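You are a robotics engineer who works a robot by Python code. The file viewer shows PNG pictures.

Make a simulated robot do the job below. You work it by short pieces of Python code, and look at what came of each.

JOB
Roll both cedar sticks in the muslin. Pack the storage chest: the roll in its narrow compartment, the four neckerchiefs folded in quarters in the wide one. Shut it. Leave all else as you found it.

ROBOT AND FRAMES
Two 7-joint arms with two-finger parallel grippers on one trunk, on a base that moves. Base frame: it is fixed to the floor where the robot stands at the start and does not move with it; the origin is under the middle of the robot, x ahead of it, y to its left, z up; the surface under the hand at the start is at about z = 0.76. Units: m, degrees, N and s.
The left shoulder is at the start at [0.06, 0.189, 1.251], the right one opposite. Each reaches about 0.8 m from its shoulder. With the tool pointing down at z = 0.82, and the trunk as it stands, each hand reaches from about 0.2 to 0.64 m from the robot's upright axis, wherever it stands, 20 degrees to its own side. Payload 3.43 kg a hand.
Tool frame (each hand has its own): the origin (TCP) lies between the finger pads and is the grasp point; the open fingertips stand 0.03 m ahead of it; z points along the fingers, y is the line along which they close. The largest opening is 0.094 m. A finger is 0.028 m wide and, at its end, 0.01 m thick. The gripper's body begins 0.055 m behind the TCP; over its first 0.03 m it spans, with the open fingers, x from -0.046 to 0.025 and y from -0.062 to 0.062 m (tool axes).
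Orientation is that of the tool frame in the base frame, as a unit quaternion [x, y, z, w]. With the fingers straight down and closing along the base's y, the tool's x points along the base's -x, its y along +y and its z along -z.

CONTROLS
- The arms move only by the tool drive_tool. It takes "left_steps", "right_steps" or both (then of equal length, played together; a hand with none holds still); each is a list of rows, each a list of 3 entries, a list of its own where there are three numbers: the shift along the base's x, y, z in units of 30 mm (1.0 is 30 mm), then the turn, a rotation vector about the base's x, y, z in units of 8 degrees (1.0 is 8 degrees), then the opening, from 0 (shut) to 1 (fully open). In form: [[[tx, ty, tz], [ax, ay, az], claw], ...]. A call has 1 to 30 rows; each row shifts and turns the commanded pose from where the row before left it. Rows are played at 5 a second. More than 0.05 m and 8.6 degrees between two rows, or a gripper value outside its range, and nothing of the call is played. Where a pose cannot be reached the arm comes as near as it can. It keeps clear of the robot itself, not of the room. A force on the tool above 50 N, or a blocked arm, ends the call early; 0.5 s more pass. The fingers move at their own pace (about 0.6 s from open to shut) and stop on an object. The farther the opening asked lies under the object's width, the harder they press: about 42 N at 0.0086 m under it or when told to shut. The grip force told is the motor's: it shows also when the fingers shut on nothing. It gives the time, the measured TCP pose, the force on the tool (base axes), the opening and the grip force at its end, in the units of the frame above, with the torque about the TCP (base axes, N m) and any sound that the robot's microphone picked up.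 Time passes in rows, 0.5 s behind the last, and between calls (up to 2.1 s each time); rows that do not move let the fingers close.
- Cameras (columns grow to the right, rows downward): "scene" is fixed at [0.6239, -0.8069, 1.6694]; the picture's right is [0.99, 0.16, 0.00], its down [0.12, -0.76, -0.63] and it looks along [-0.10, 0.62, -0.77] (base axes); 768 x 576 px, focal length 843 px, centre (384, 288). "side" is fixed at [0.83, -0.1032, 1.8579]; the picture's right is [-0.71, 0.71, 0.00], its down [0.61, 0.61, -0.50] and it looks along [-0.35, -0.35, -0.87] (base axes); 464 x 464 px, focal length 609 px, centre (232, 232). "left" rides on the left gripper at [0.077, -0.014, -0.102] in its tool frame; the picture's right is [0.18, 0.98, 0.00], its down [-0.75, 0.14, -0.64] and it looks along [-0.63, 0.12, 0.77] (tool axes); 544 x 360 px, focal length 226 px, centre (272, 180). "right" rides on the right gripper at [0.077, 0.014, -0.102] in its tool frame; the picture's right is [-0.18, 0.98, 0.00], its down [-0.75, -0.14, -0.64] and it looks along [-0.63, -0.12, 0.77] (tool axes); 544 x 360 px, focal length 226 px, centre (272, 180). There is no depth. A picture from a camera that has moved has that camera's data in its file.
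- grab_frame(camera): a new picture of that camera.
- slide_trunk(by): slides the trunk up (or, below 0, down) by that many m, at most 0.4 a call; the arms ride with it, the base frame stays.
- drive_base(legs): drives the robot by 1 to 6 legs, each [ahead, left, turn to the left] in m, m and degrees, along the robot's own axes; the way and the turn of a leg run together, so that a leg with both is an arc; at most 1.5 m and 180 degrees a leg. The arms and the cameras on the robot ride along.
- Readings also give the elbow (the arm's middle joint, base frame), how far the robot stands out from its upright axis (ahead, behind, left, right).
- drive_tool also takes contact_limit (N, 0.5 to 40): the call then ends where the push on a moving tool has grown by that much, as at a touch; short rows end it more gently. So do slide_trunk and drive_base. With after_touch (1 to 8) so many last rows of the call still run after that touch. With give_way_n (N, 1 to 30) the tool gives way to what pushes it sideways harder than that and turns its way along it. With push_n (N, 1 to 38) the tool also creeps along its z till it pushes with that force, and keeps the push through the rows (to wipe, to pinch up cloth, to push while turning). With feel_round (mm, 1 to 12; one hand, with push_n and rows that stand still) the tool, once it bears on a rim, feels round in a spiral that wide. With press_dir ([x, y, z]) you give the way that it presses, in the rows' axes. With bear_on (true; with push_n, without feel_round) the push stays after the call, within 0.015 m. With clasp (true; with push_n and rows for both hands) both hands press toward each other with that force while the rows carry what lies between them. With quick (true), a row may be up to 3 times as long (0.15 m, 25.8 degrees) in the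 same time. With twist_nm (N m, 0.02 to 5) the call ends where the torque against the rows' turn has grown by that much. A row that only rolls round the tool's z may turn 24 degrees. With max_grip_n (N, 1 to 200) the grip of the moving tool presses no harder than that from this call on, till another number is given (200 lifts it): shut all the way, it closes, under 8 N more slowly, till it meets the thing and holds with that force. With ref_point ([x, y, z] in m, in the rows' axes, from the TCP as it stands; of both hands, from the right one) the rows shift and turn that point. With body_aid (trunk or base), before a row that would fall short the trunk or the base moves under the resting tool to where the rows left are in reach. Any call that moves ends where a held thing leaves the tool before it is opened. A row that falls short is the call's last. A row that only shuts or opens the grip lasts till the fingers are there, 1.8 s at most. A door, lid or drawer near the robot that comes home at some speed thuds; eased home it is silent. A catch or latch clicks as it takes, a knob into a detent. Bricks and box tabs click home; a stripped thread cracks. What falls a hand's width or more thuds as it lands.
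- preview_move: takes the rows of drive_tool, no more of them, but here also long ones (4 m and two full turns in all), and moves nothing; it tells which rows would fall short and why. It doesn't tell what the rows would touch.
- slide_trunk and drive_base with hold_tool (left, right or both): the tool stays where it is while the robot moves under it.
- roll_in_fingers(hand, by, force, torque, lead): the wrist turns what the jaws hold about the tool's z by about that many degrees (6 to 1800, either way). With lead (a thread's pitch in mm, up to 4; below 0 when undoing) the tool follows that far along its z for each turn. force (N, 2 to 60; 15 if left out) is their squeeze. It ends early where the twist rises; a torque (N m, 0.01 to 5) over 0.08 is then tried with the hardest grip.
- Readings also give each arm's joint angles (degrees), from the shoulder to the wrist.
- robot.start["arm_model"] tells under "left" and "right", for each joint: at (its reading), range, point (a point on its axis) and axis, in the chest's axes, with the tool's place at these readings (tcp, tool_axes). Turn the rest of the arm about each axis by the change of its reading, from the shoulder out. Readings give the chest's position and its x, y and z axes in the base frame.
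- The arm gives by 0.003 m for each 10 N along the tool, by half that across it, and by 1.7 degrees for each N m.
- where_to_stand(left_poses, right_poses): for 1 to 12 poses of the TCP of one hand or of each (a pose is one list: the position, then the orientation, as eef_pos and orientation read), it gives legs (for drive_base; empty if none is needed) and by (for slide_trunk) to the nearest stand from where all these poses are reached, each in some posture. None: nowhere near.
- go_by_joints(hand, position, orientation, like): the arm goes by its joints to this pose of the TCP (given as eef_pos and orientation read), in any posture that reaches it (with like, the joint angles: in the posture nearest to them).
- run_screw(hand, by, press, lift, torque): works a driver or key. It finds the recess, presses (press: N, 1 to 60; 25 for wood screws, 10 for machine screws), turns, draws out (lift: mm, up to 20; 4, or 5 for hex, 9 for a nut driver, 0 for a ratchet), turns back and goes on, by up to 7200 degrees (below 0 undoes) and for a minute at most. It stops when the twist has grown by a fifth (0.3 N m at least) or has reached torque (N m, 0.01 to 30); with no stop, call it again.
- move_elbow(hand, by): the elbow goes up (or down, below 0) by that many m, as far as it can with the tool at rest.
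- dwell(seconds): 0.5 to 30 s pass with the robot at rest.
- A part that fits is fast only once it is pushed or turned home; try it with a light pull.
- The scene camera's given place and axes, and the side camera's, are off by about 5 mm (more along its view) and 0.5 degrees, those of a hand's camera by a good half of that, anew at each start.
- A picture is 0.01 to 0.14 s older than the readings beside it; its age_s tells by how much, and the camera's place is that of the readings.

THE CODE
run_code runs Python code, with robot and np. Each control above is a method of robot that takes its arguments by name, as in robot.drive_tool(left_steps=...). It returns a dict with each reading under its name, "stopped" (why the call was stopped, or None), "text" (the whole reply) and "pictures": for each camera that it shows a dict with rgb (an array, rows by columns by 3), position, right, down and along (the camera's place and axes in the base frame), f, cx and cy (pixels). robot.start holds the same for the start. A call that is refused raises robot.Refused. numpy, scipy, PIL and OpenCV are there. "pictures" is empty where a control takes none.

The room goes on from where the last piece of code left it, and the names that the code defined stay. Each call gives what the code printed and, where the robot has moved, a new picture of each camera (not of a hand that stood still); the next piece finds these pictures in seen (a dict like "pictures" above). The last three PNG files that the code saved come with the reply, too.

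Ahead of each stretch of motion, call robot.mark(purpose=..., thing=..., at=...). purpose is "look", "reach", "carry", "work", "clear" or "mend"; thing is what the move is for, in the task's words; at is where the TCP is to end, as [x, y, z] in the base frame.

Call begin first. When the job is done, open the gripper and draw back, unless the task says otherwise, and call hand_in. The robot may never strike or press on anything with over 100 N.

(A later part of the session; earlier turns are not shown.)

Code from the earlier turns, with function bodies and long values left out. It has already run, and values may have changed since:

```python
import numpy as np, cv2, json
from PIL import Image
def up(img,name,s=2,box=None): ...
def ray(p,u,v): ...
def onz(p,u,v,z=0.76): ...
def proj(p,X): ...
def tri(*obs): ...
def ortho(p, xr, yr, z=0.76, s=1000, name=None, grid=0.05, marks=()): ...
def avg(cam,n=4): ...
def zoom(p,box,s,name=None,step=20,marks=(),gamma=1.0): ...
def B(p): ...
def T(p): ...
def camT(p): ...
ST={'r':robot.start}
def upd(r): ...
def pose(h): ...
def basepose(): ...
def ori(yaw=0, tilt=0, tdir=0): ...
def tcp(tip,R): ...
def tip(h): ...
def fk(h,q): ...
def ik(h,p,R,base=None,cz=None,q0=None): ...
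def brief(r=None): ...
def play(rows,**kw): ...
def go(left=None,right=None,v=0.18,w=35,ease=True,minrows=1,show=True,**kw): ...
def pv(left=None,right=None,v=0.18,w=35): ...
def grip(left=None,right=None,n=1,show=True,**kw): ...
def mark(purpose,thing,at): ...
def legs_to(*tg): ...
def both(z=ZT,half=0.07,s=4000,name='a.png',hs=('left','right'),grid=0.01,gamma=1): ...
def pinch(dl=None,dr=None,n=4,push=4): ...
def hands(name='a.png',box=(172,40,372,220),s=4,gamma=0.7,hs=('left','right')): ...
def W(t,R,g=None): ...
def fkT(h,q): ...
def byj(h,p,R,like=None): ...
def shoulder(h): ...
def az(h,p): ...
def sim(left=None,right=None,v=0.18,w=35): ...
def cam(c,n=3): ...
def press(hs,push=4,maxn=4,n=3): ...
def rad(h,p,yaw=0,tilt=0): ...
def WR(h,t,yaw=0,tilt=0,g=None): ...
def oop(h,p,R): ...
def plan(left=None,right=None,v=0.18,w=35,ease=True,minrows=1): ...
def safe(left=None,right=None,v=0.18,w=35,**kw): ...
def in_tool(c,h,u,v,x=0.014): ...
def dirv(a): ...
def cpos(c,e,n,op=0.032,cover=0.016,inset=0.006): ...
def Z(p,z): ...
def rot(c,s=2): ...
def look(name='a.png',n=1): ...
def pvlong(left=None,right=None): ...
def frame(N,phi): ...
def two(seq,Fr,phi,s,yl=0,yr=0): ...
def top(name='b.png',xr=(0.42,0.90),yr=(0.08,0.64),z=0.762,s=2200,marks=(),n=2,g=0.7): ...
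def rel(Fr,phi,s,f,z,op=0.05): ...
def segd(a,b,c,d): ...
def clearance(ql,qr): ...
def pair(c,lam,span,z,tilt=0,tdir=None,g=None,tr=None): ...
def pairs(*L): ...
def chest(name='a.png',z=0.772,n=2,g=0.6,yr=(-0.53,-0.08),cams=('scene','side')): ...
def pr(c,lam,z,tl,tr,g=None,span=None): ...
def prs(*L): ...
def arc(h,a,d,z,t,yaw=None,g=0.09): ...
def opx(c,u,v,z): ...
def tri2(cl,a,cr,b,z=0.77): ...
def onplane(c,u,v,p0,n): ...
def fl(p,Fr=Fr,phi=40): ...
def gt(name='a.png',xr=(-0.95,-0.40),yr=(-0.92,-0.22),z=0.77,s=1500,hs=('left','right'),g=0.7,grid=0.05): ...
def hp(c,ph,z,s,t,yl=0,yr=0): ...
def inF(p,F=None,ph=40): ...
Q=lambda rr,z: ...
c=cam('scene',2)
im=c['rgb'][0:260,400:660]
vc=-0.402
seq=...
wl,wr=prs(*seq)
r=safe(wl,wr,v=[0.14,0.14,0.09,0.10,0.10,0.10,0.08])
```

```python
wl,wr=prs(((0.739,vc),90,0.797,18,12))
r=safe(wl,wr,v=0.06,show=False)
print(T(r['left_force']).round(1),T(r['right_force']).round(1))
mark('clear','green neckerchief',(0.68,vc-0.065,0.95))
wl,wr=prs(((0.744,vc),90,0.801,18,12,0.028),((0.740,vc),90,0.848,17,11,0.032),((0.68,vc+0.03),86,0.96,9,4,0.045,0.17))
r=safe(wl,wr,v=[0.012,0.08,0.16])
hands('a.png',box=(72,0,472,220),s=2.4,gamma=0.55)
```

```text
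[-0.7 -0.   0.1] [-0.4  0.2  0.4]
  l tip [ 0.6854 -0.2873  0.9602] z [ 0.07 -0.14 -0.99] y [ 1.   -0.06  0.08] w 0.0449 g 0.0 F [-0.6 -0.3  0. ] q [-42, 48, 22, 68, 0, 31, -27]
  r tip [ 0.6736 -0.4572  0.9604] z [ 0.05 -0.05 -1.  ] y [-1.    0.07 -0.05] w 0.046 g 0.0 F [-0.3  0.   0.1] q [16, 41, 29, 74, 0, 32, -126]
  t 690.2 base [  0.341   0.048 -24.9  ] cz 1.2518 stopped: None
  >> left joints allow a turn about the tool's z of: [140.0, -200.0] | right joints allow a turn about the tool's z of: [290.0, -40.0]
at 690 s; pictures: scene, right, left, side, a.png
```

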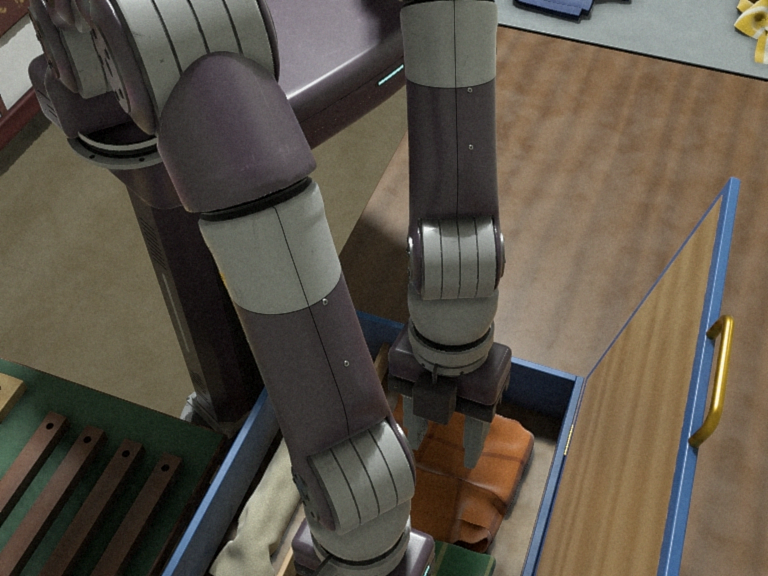

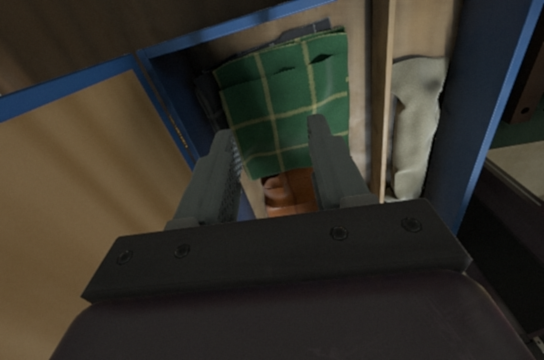

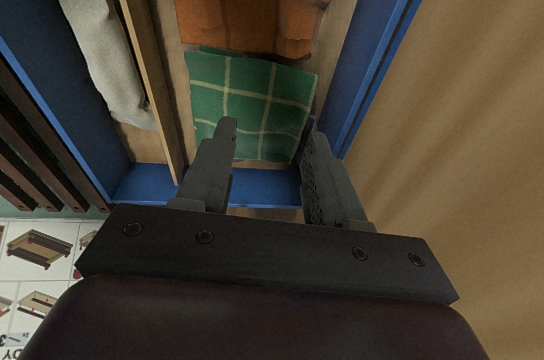

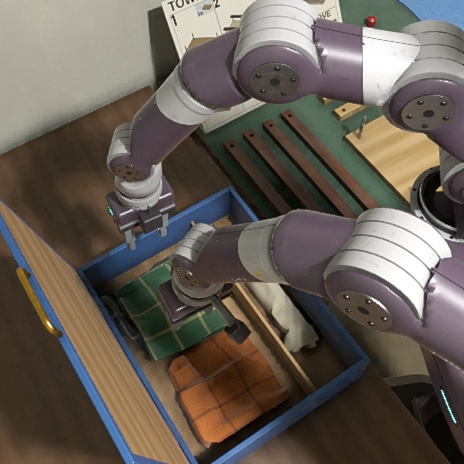

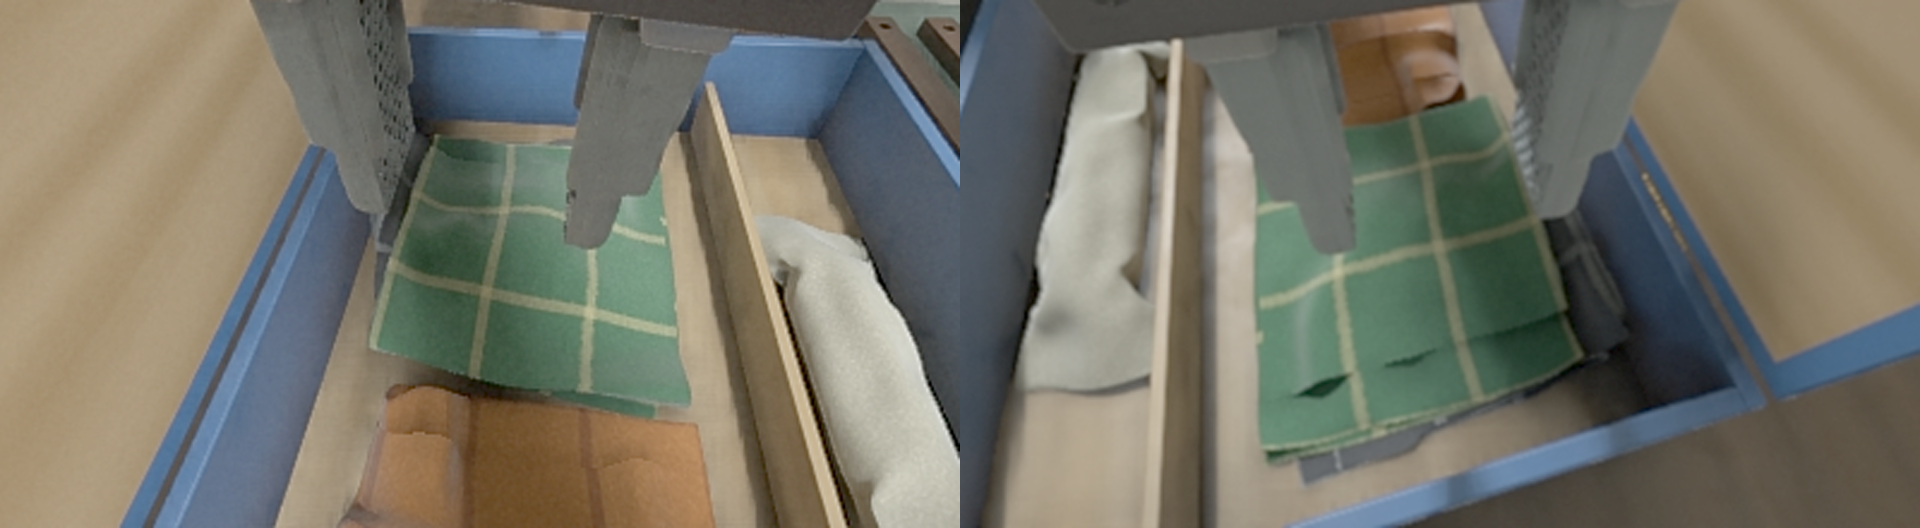

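```python
b=basepose(); Fb=frame(b[:2],b[2])
mark('reach','purple neckerchief',(-0.56,-0.48,1.03))
wl=[WR('left',(0.68,-0.17,1.02),-65,2,0.05),WR('left',Fb(0.37,0.10,1.04),b[2],0,0.05)]
wr=[WR('right',(0.635,-0.36,1.02),35,1,0.05),WR('right',Fb(0.37,-0.16,1.04),b[2],0,0.05)]
r=safe(wl,wr,v=0.2,w=45,show=False)
r=upd(robot.drive_base(legs=legs_to([-0.08,0.16,-68],[-0.43,-0.09,-90]))); brief(r)
gt('a.png',xr=(-0.80,-0.30),yr=(-0.85,-0.30),s=1700)
```

```text
l tip [-0.3347 -0.4553  1.0396] z [ 0.01  0.   -1.  ] y [ 1.   -0.02  0.01] w 0.0508 g 0.1 F [-1.   0.2  0.2] q [-16, 10, 33, 109, 0, 27, 16]
  r tip [-0.5944 -0.4523  1.0392] z [-0.  0. -1.] y [ 1.   -0.01 -0.  ] w 0.0489 g 0.0 F [-0.2 -0.   0. ] q [-6, 7, 37, 109, -1, 27, 6]
  t 699.0 base [ -0.429  -0.087 -90.8  ] cz 1.2518 stopped: None
at 699 s; pictures: scene, right, left, side, a.png
```

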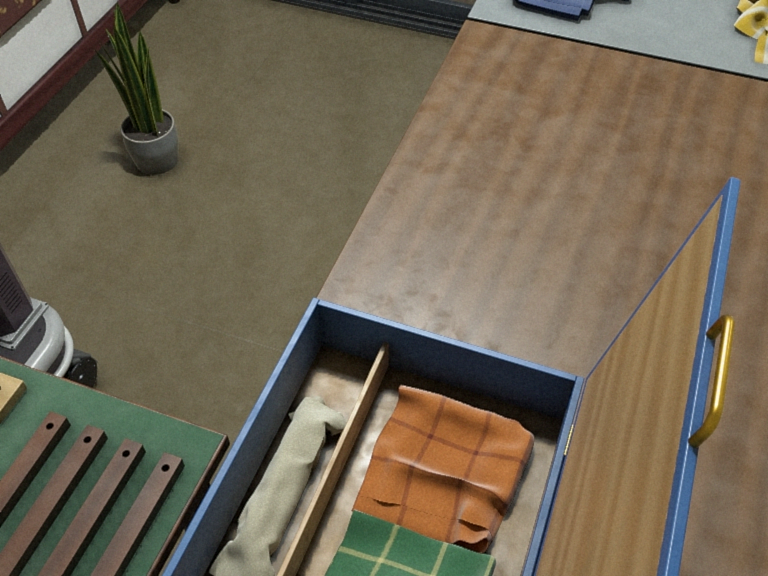

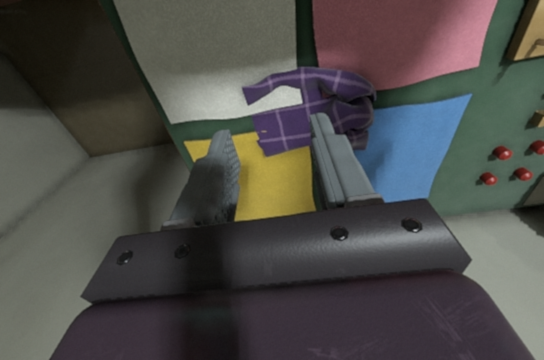

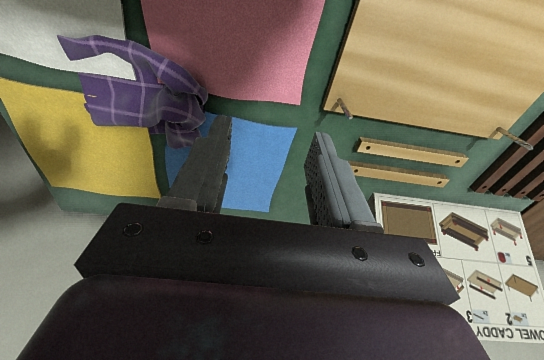

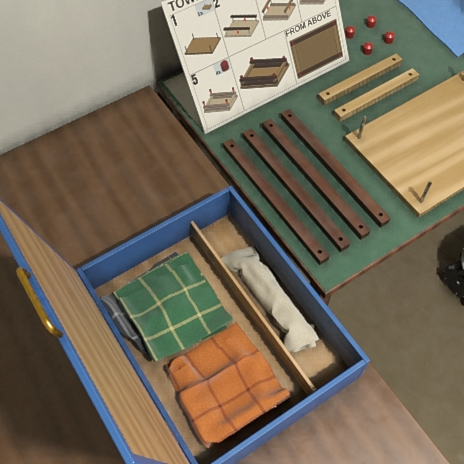

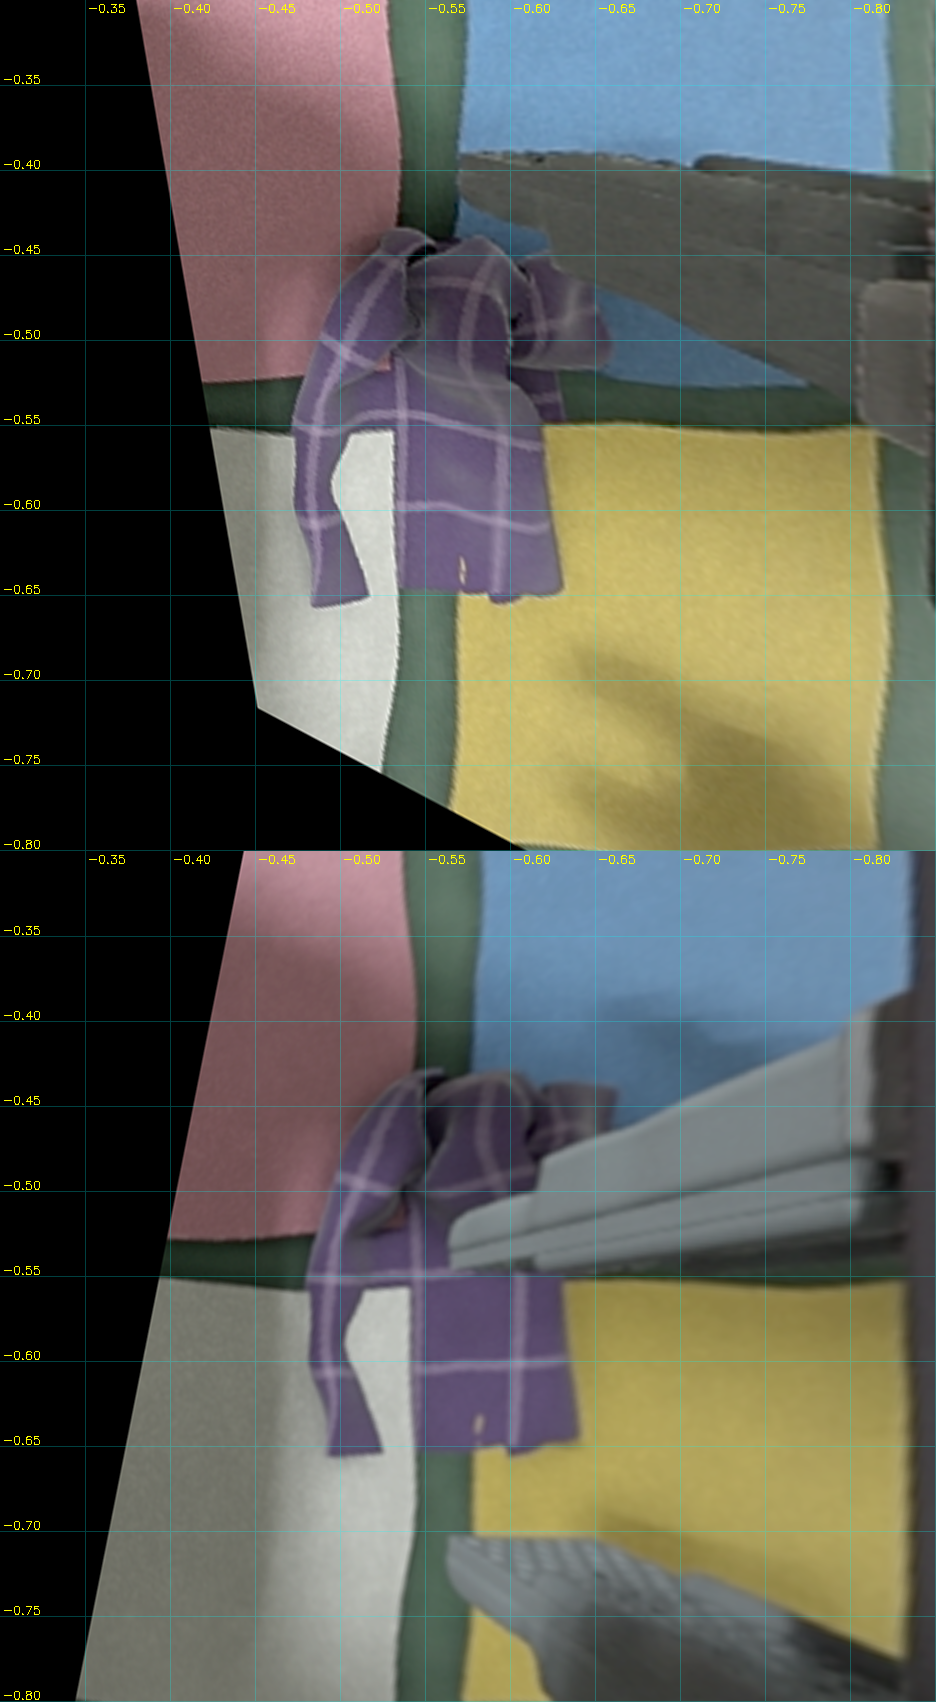

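```python
mark('reach','purple neckerchief',(-0.65,-0.565,0.86))
wr=[WR('right',(-0.635,-0.53,0.94),-35,0,0.05),WR('right',(-0.648,-0.565,0.86),0,0,0.06)]
sim(None,wr,0.16,45)
r=safe(None,wr,v=0.16,w=45)
c=cam('right',4); c['rgb']=(255*(c['rgb']/255.)**0.55).astype(np.uint8)
ortho(c,(-0.70,-0.42),(-0.70,-0.42),z=0.766,s=3600,grid=0.02,name='a.png')
hands('b.png',box=(152,30,392,220),s=5,gamma=0.5,hs=('right',))
```

```text
right [(0, 26, -10), (0, 25, -28), (0, 24, -47), (0, 23, -64), (0, 23, -82), (0, 23, -94)]
  l tip [-0.3327 -0.4547  1.0398] z [ 0. -0. -1.] y [ 1.   -0.02  0.  ] w 0.0508 g 0.1 F [-0.4  0.5  0.3] q [-16, 10, 33, 109, 0, 27, 16]
  r tip [-0.6454 -0.5645  0.8605] z [ 0.  0. -1.] y [0. 1. 0.] w 0.0596 g 0.0 F [0.1 0.5 0.1] q [3, 50, 35, 72, 0, 23, -94]
  t 701.8 base [ -0.429  -0.087 -90.8  ] cz 1.2518 stopped: None
  >> right joints allow a turn about the tool's z of: [260.0, -70.0]
at 702 s; pictures: scene, right, side, a.png, b.png
```

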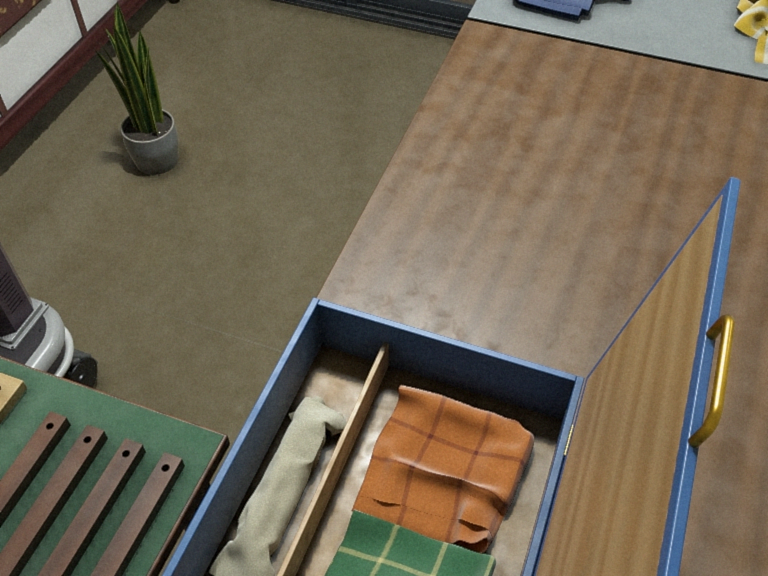

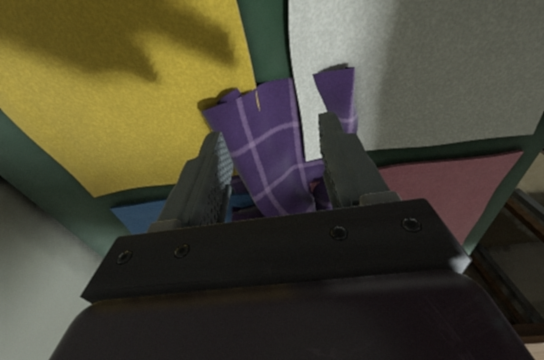

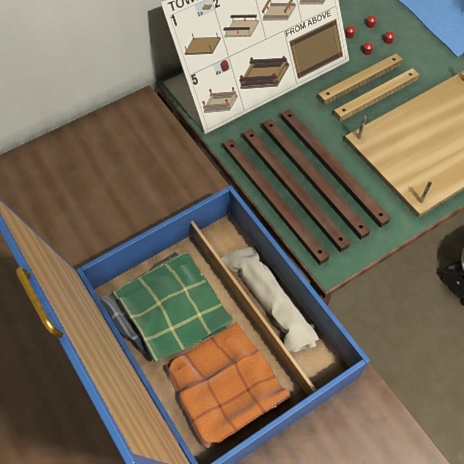

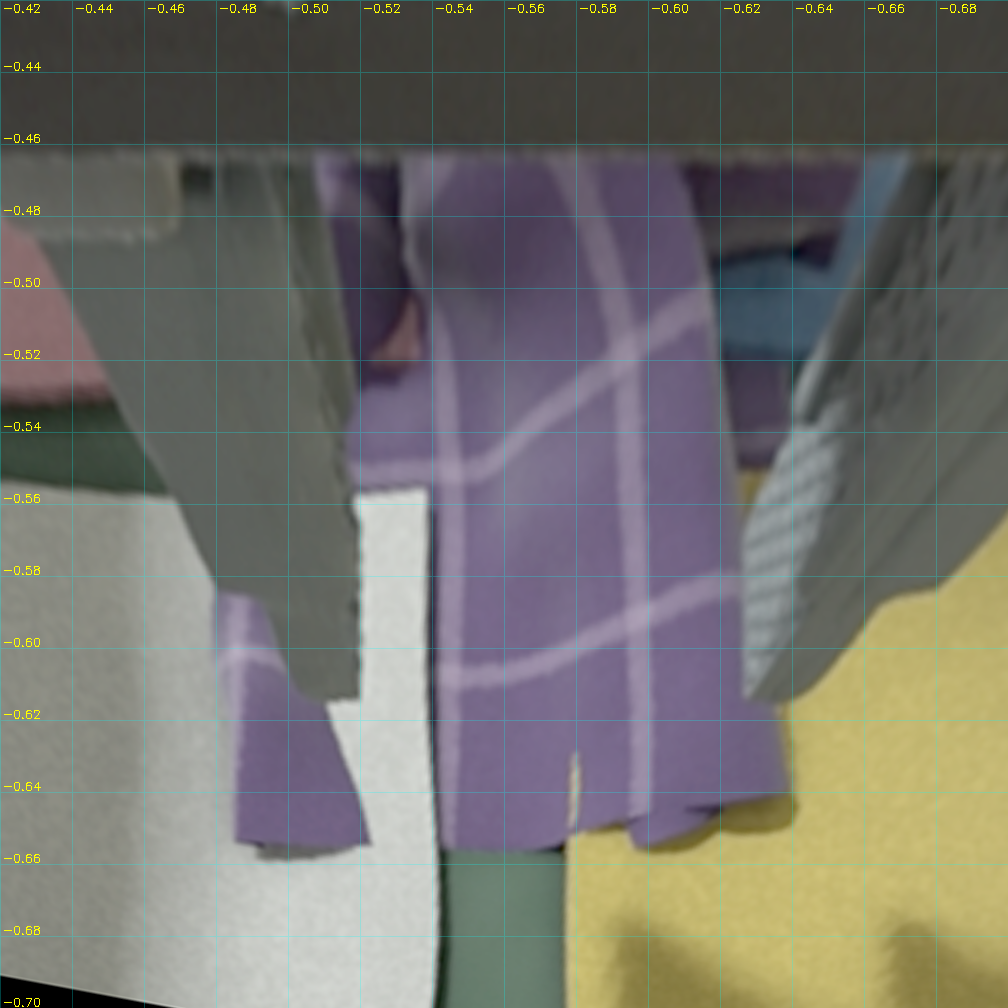

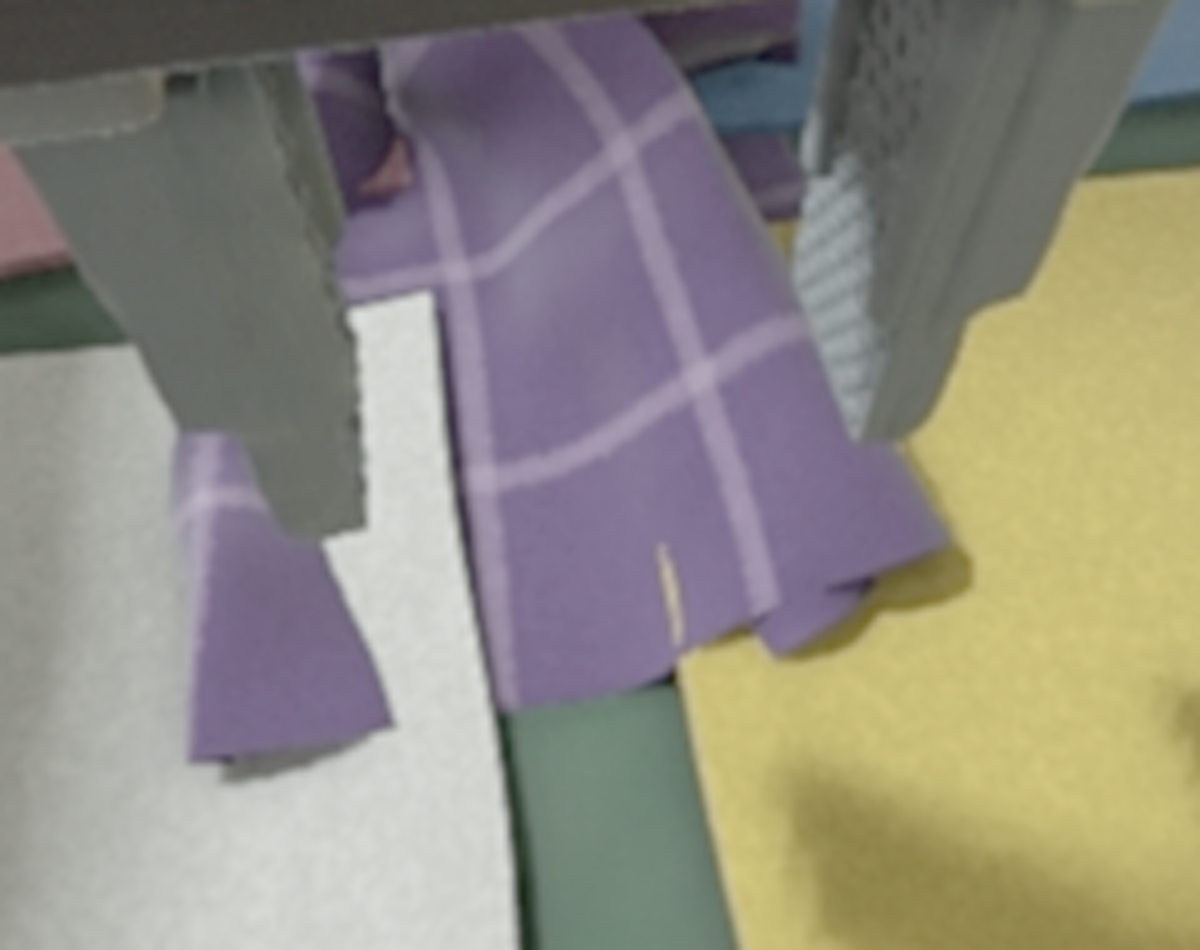

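```python
wl=[WR('left',(-0.52,-0.46,0.96),-50,2,0.05),WR('left',(-0.63,-0.495,0.85),-8,3,0.048),WR('left',(-0.640,-0.499,0.80),0,3,0.046)]
wr=[WR('right',(-0.70,-0.59,0.88),-5,0,0.055),WR('right',(-0.735,-0.615,0.89),-10,0,0.05),WR('right',(-0.735,-0.615,0.89),-10,0,0.05)]
ql=ik('left',wl[-1][0],wl[-1][1],q0=np.array([-45,70,25,55,0,30,135.]));qr=ik('right',wr[-1][0],wr[-1][1],q0=np.array(ST['r']['right_joint angles']))
print(ql,qr,clearance(ql[0],qr[0]))
sim(wl,wr,0.16,45); pv(wl,wr,0.16,45)
# second stage check
for lp in ((-0.60,-0.40,0.81),(-0.57,-0.40,0.81),(-0.62,-0.385,0.81)):
    a=WR('left',lp,-10,0); b=WR('right',(-0.64,-0.60,0.763),-10,0)
    ql=ik('left',a[0],a[1],q0=np.array([-45,60,25,65,0,20,135.]));qr=ik('right',b[0],b[1],q0=np.array(ST['r']['right_joint angles']))
    print(lp,ql[0],qr[0],clearance(ql[0],qr[0]))
```

```text
(array([-48.,  85.,  13.,  39.,   0.,  40., 139.]), 0.0, 0.0) (array([ 13.,  58.,  25.,  60.,   0.,  37., -94.]), 0.0, 0.0) 0.155
left [(0, 27, 34), (0, 26, 55), (0, 26, 74), (0, 28, 94), (0, 33, 113), (0, 37, 131), (0, 39, 139)]
right [(0, 25, -95), (0, 27, -95), (0, 29, -96), (0, 32, -95), (0, 35, -95), (0, 37, -94), (0, 37, -94)]
14 rows: every row is in reach
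(-0.6, -0.4, 0.81) [-54.  65.  27.  65.   0.  23. 135.] [  2.  77.  25.  51.   0.  27. -83.] 0.119
(-0.57, -0.4, 0.81) [-52.  61.  30.  70.   0.  18. 133.] [  2.  77.  25.  51.   0.  27. -83.] 0.127
(-0.62, -0.385, 0.81) [-57.  66.  25.  63.   0.  25. 138.] [  2.  77.  25.  51.   0.  27. -83.] 0.116
at 702 s; pictures: scene, side
```

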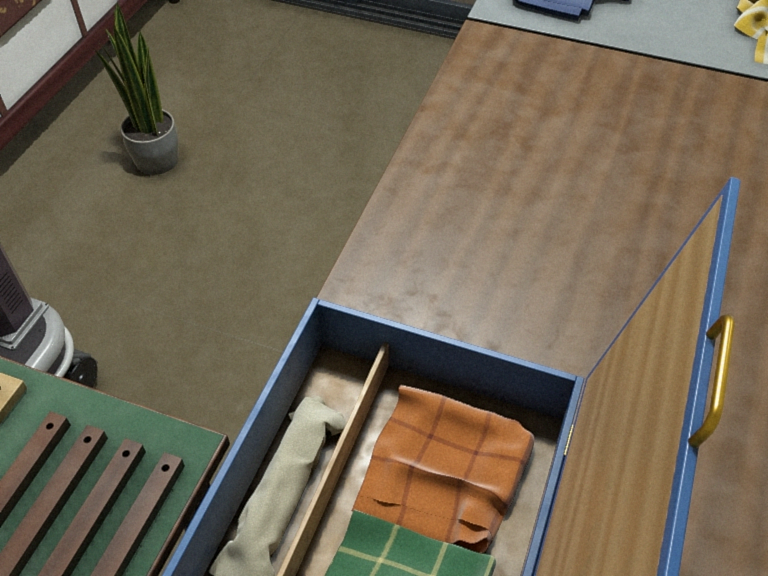

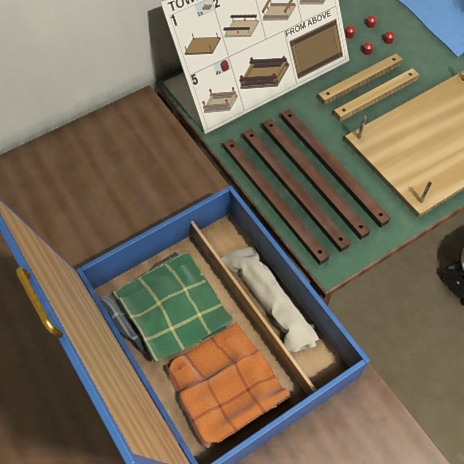

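```python
wl=[WR('left',(-0.50,-0.455,0.97),-55,2,0.05),WR('left',(-0.625,-0.49,0.855),-8,4,0.048),WR('left',(-0.640,-0.497,0.80),0,6,0.046)]
mark('reach','purple neckerchief',(-0.640,-0.497,0.765))
r=safe(wl,wr,v=[0.18,0.16,0.10],w=45)
both(z=0.768,half=0.07,s=5000,name='a.png',gamma=0.55,hs=('left',))
hands('b.png',box=(152,30,452,220),s=3.3,gamma=0.5)
```

```text
l tip [-0.6394 -0.497   0.8003] z [-0.08 -0.07 -0.99] y [-0.    1.   -0.07] w 0.0479 g 0.0 F [-0.6  0.6  0.1] q [-48, 80, 17, 45, 0, 32, 139]
  r tip [-0.7352 -0.6151  0.8902] z [-0.01 -0.   -1.  ] y [ 0.17  0.99 -0.01] w 0.0506 g 0.1 F [0.2 0.2 0. ] q [13, 57, 26, 61, -1, 36, -93]
  t 705.9 base [ -0.429  -0.087 -90.8  ] cz 1.2518 stopped: None
  >> left joints allow a turn about the tool's z of: [310.0, -30.0] | right joints allow a turn about the tool's z of: [260.0, -70.0]
at 706 s; pictures: scene, right, left, side, a.png, b.png
```

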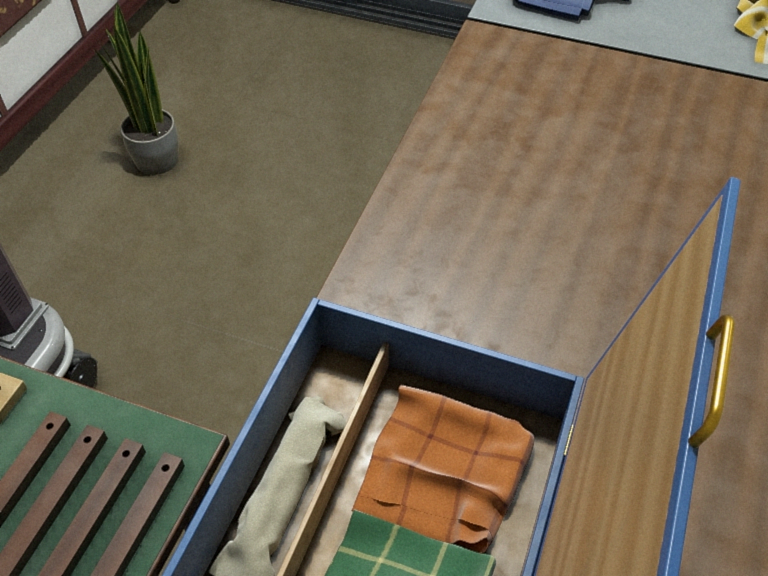

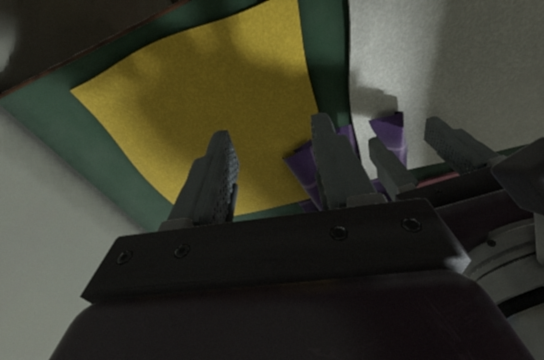

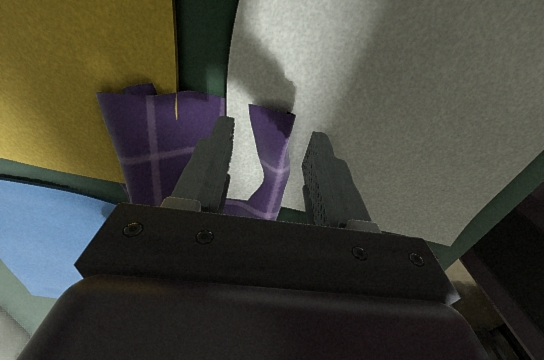

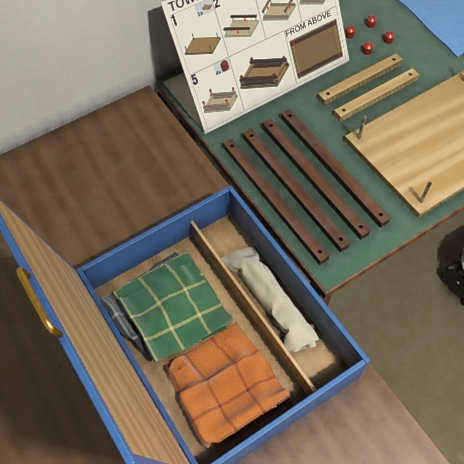

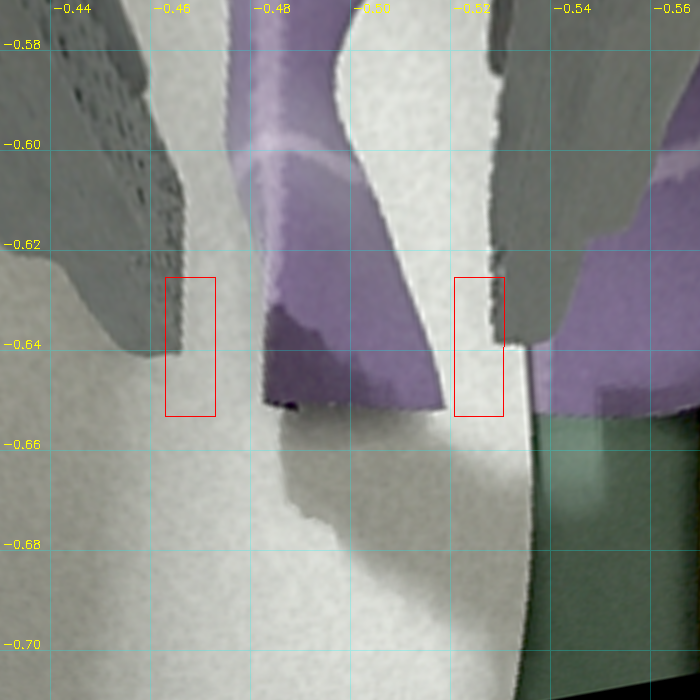

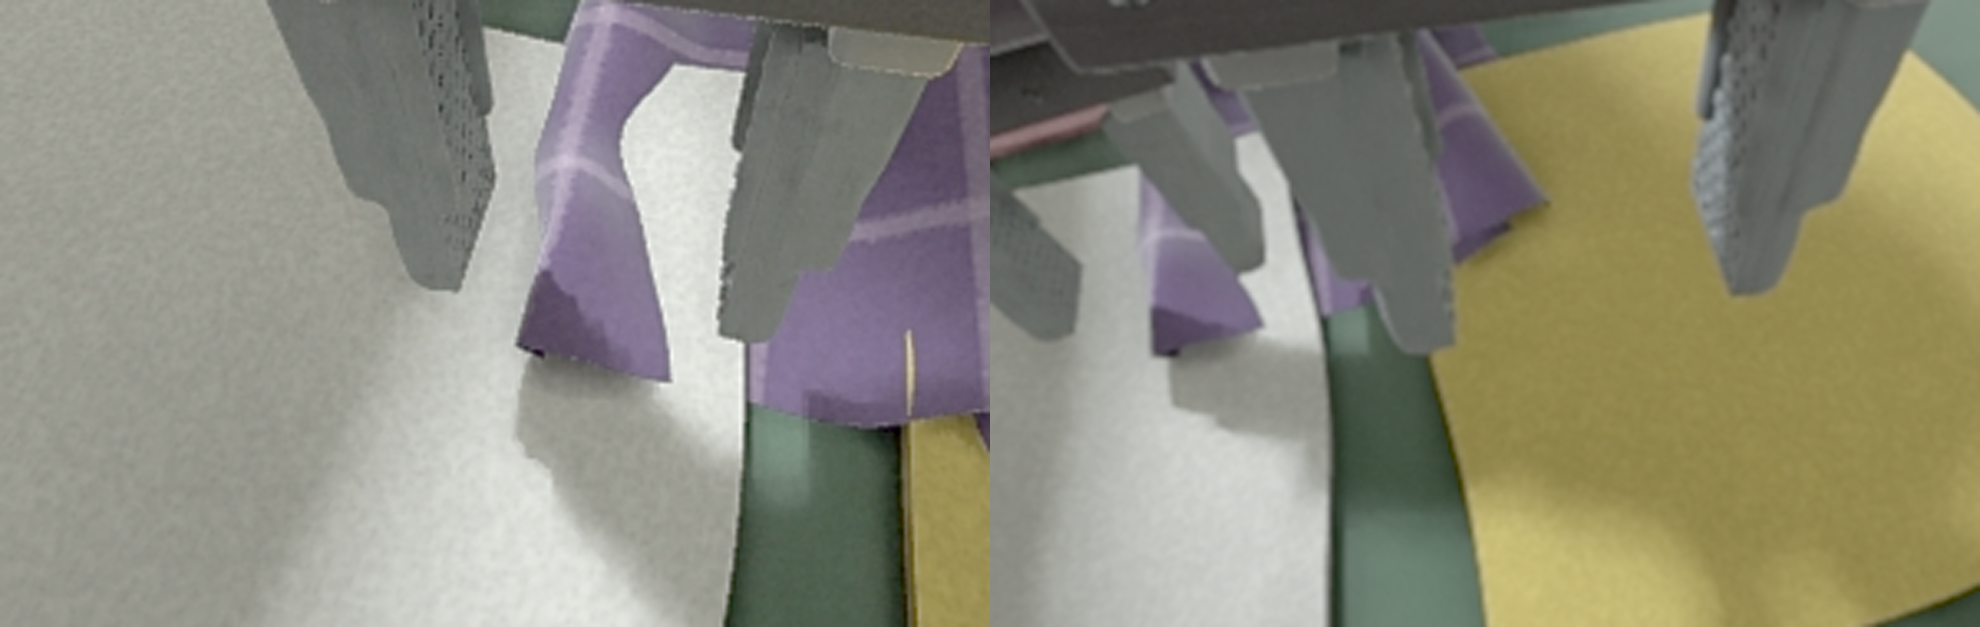

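```python
r=safe([WR('left',(-0.641,-0.494,0.765),0,6,0.042)],None,v=0.06,show=False)
r=press(['left'],push=6,maxn=3)
if T(r['left_force'])[2]>2:
    r=pinch(np.zeros(3),None,push=6)
    if r['left_width']>0.0012:
        mark('work','purple neckerchief',(-0.595,-0.405,0.815))
        r=safe([WR('left',(-0.638,-0.488,0.79),0,5,0.0),WR('left',(-0.595,-0.405,0.815),-10,0,0.0)],None,v=0.08)
else: brief(r)
gt('a.png',xr=(-0.75,-0.40),yr=(-0.72,-0.36),z=0.763,s=2400,g=0.55,grid=0.02)
```

```text
press [np.float64(5.9)] [np.float64(0.7609)]
  l tip [-0.6424 -0.4943  0.7617] z [-0.08 -0.07 -0.99] y [-0.01  1.   -0.07] w 0.0057 g 9.7 F [-1.1  2.7  6.1] q [-48, 90, 14, 37, 0, 33, 139]
  r tip [-0.7352 -0.6148  0.8905] z [-0.01 -0.   -1.  ] y [ 0.17  0.99 -0.01] w 0.0506 g 0.1 F [ 0.2  0.2 -0.2] q [13, 57, 26, 61, 0, 36, -93]
  t 714.8 base [ -0.429  -0.087 -90.8  ] cz 1.2518 stopped: None
  >> left joints allow a turn about the tool's z of: [310.0, -30.0]
  l tip [-0.5932 -0.4039  0.8129] z [ 0.  0. -1.] y [0.17 0.99 0.  ] w 0.0021 g 41.8 F [-0.5  0.4  0.1] q [-54, 62, 30, 65, 0, 23, 134]
  r tip [-0.7352 -0.6151  0.8902] z [-0.01 -0.   -1.  ] y [ 0.17  0.99 -0.01] w 0.0506 g 0.1 F [-0.2  0.3  0. ] q [13, 57, 26, 61, 0, 36, -93]
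  t 717.0 base [ -0.429  -0.087 -90.8  ] cz 1.2516 stopped: None
  >> left joints allow a turn about the tool's z of: [300.0, -30.0]
at 717 s; pictures: scene, left, side, a.png
```

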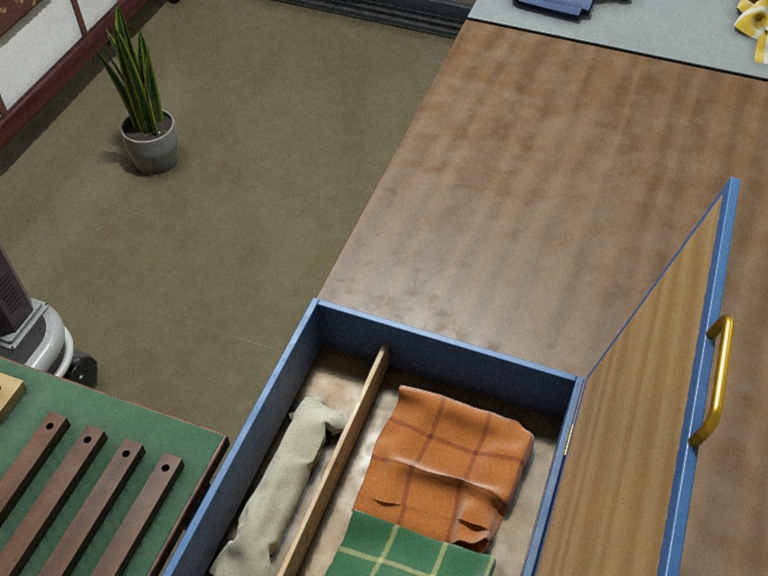

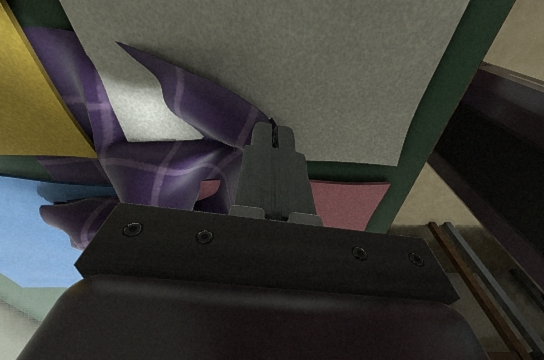

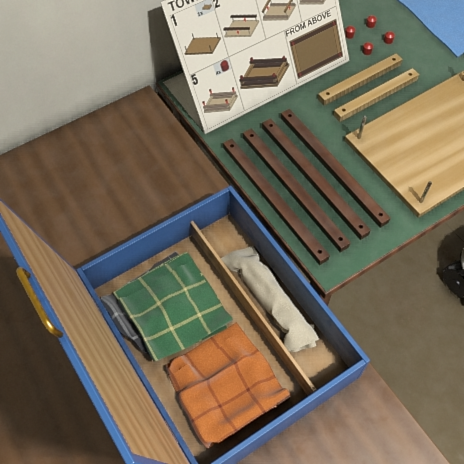

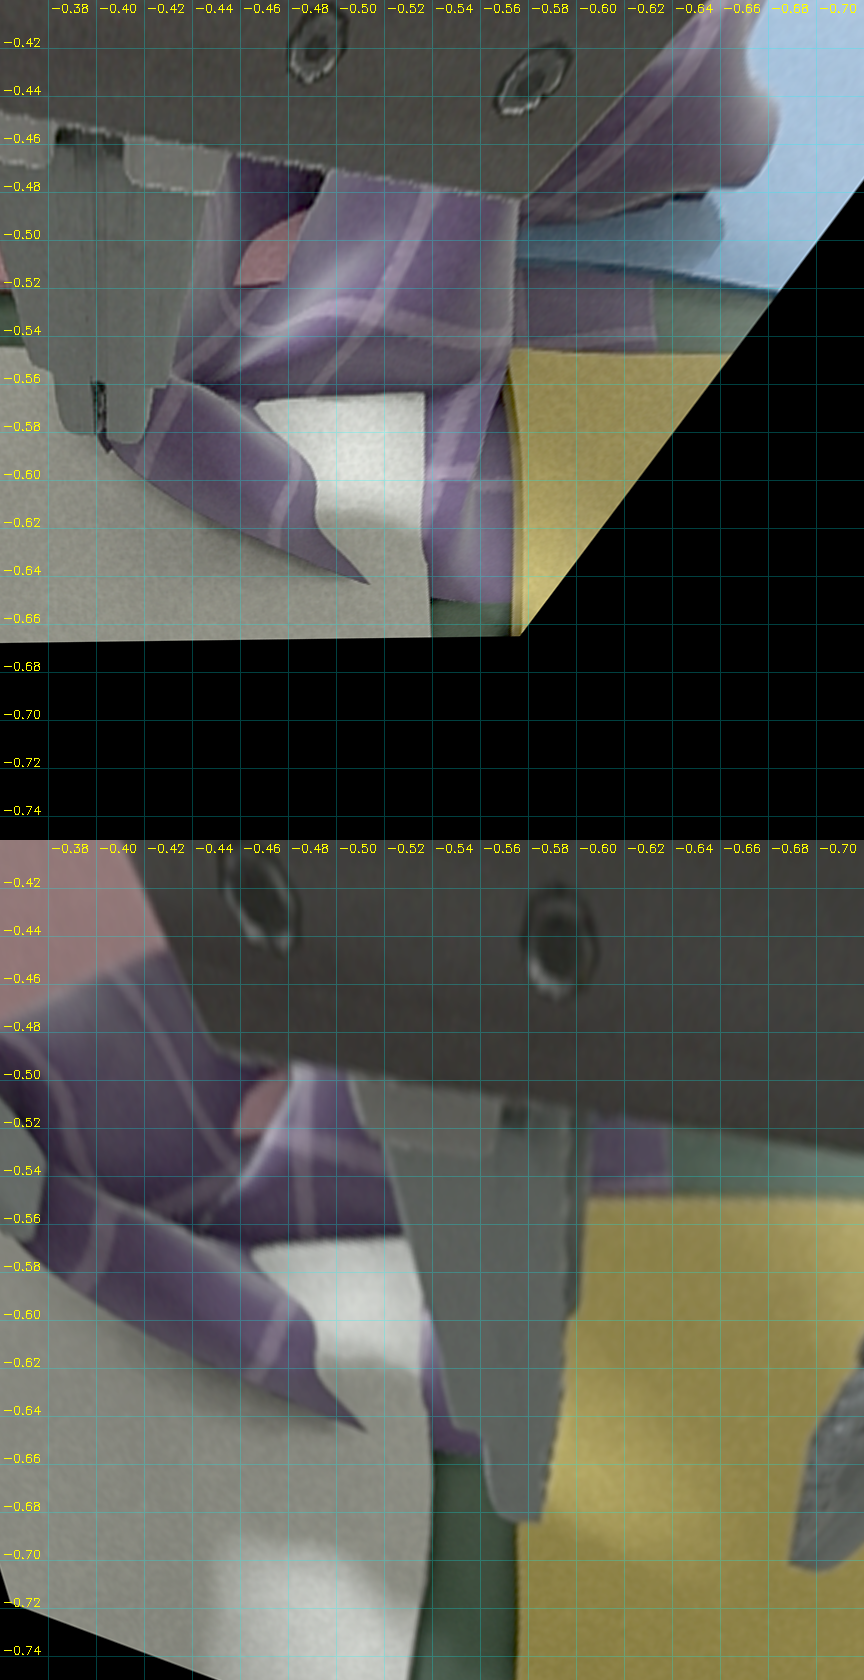

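```python
PR=cpos((-0.656,-0.640),87,-3,0.044,0.026,0.014); print(PR)
wr=[WR('right',(-0.67,-0.61,0.84),-5,0,0.046),WR('right',(PR[0],PR[1],0.785),-3,0,0.044)]
wl=[WR('left',(-0.582,-0.410,0.813),-12,0,0.0),WR('left',(-0.572,-0.415,0.812),-15,0,0.0)]
ql=ik('left',wl[-1][0],wl[-1][1],q0=np.array(ST['r']['left_joint angles']));qr=ik('right',wr[-1][0],wr[-1][1],q0=np.array(ST['r']['right_joint angles']))
print(ql,qr,clearance(ql[0],qr[0]))
mark('reach','purple neckerchief',(PR[0],PR[1],0.765))
r=safe(wl,wr,v=[0.14,0.10])
both(z=0.762,half=0.11,s=4000,name='a.png',gamma=0.5,hs=('right',))
```

```text
[-0.6421 -0.6047  0.    ]
(array([-50.,  61.,  31.,  66.,   0.,  21., 126.]), 0.0, 0.0) (array([  2.,  73.,  26.,  53.,   0.,  28., -90.]), 0.0, 0.0) 0.13
  l tip [-0.5728 -0.4159  0.812 ] z [-0. -0. -1.] y [ 0.26  0.97 -0.  ] w 0.0021 g 42.3 F [-0.5  0.4  0.2] q [-51, 61, 32, 67, 0, 20, 126]
  r tip [-0.6418 -0.6048  0.7843] z [ 0.01 -0.   -1.  ] y [ 0.06  1.   -0.  ] w 0.0447 g 0.1 F [-0.2  0.4  0.2] q [2, 72, 27, 54, 1, 28, -90]
  t 719.3 base [ -0.429  -0.087 -90.8  ] cz 1.2516 stopped: None
  >> left joints allow a turn about the tool's z of: [290.0, -40.0] | right joints allow a turn about the tool's z of: [260.0, -80.0]
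at 719 s; pictures: scene, right, left, side, a.png
```

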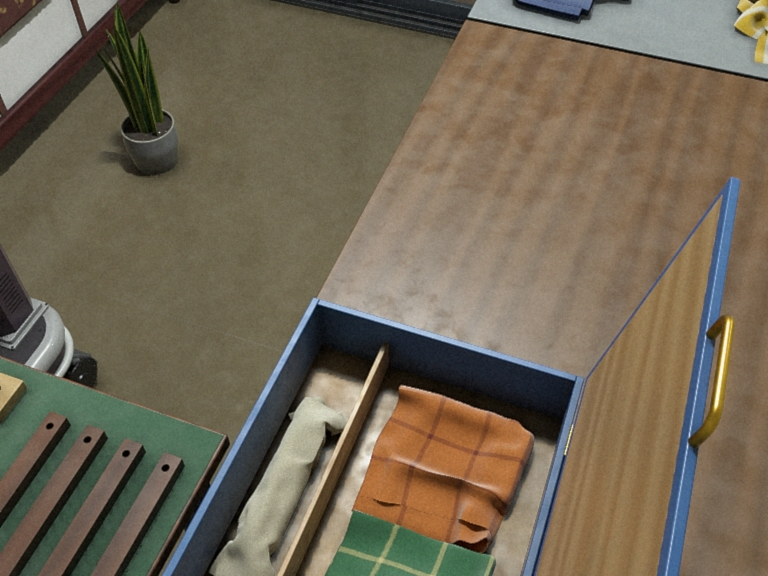

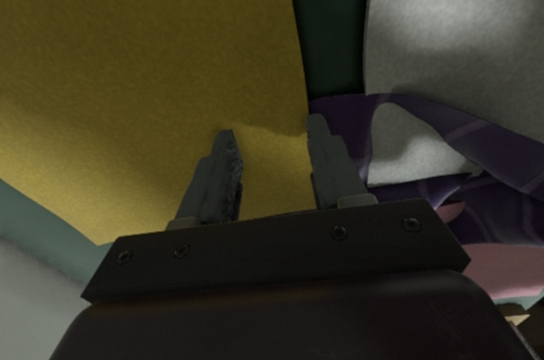

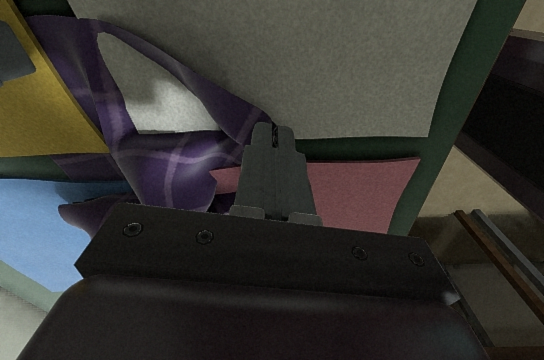

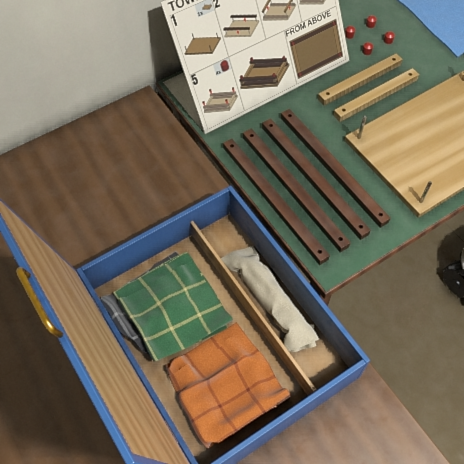

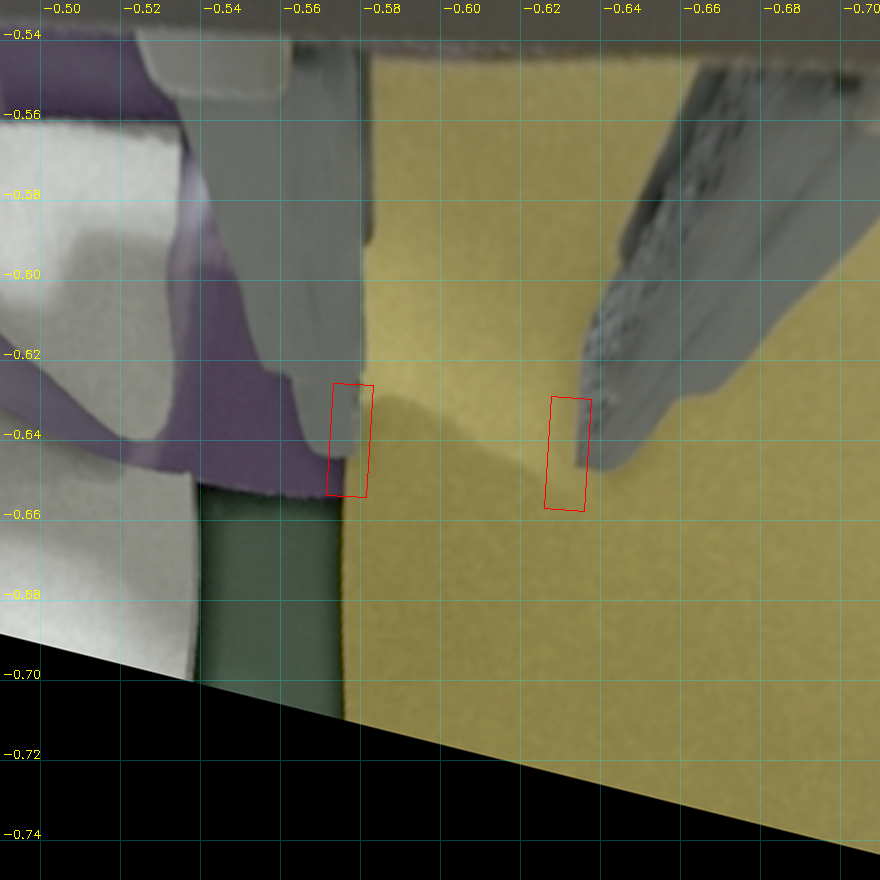

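```python
r=safe(None,[WR('right',(-0.6425,-0.5985,0.767),-3,0,0.042)],v=0.05,show=False)
r=press(['right'],push=10,maxn=3)
if T(r['right_force'])[2]>4:
    r=pinch(None,dirv(87)*0.014,push=10)
else: brief(r)
hands('b.png',box=(52,10,492,220),s=2.2,gamma=0.5)
```

```text
press [np.float64(13.8)] [np.float64(0.7639)]
  l tip [-0.5724 -0.4155  0.8121] z [-0. -0. -1.] y [ 0.26  0.97 -0.  ] w 0.0021 g 42.0 F [-0.7  0.3  0.1] q [-51, 61, 32, 67, 0, 20, 126]
  r tip [-0.6417 -0.588   0.7641] z [-0.   -0.01 -1.  ] y [ 0.05  1.   -0.01] w 0.0032 g 4.1 F [-1.  -4.   8.9] q [2, 72, 29, 54, 0, 23, -90]
  t 722.5 base [ -0.429  -0.087 -90.8  ] cz 1.2519 stopped: None
  >> right joints allow a turn about the tool's z of: [260.0, -80.0]
at 723 s; pictures: scene, right, side, b.png
```

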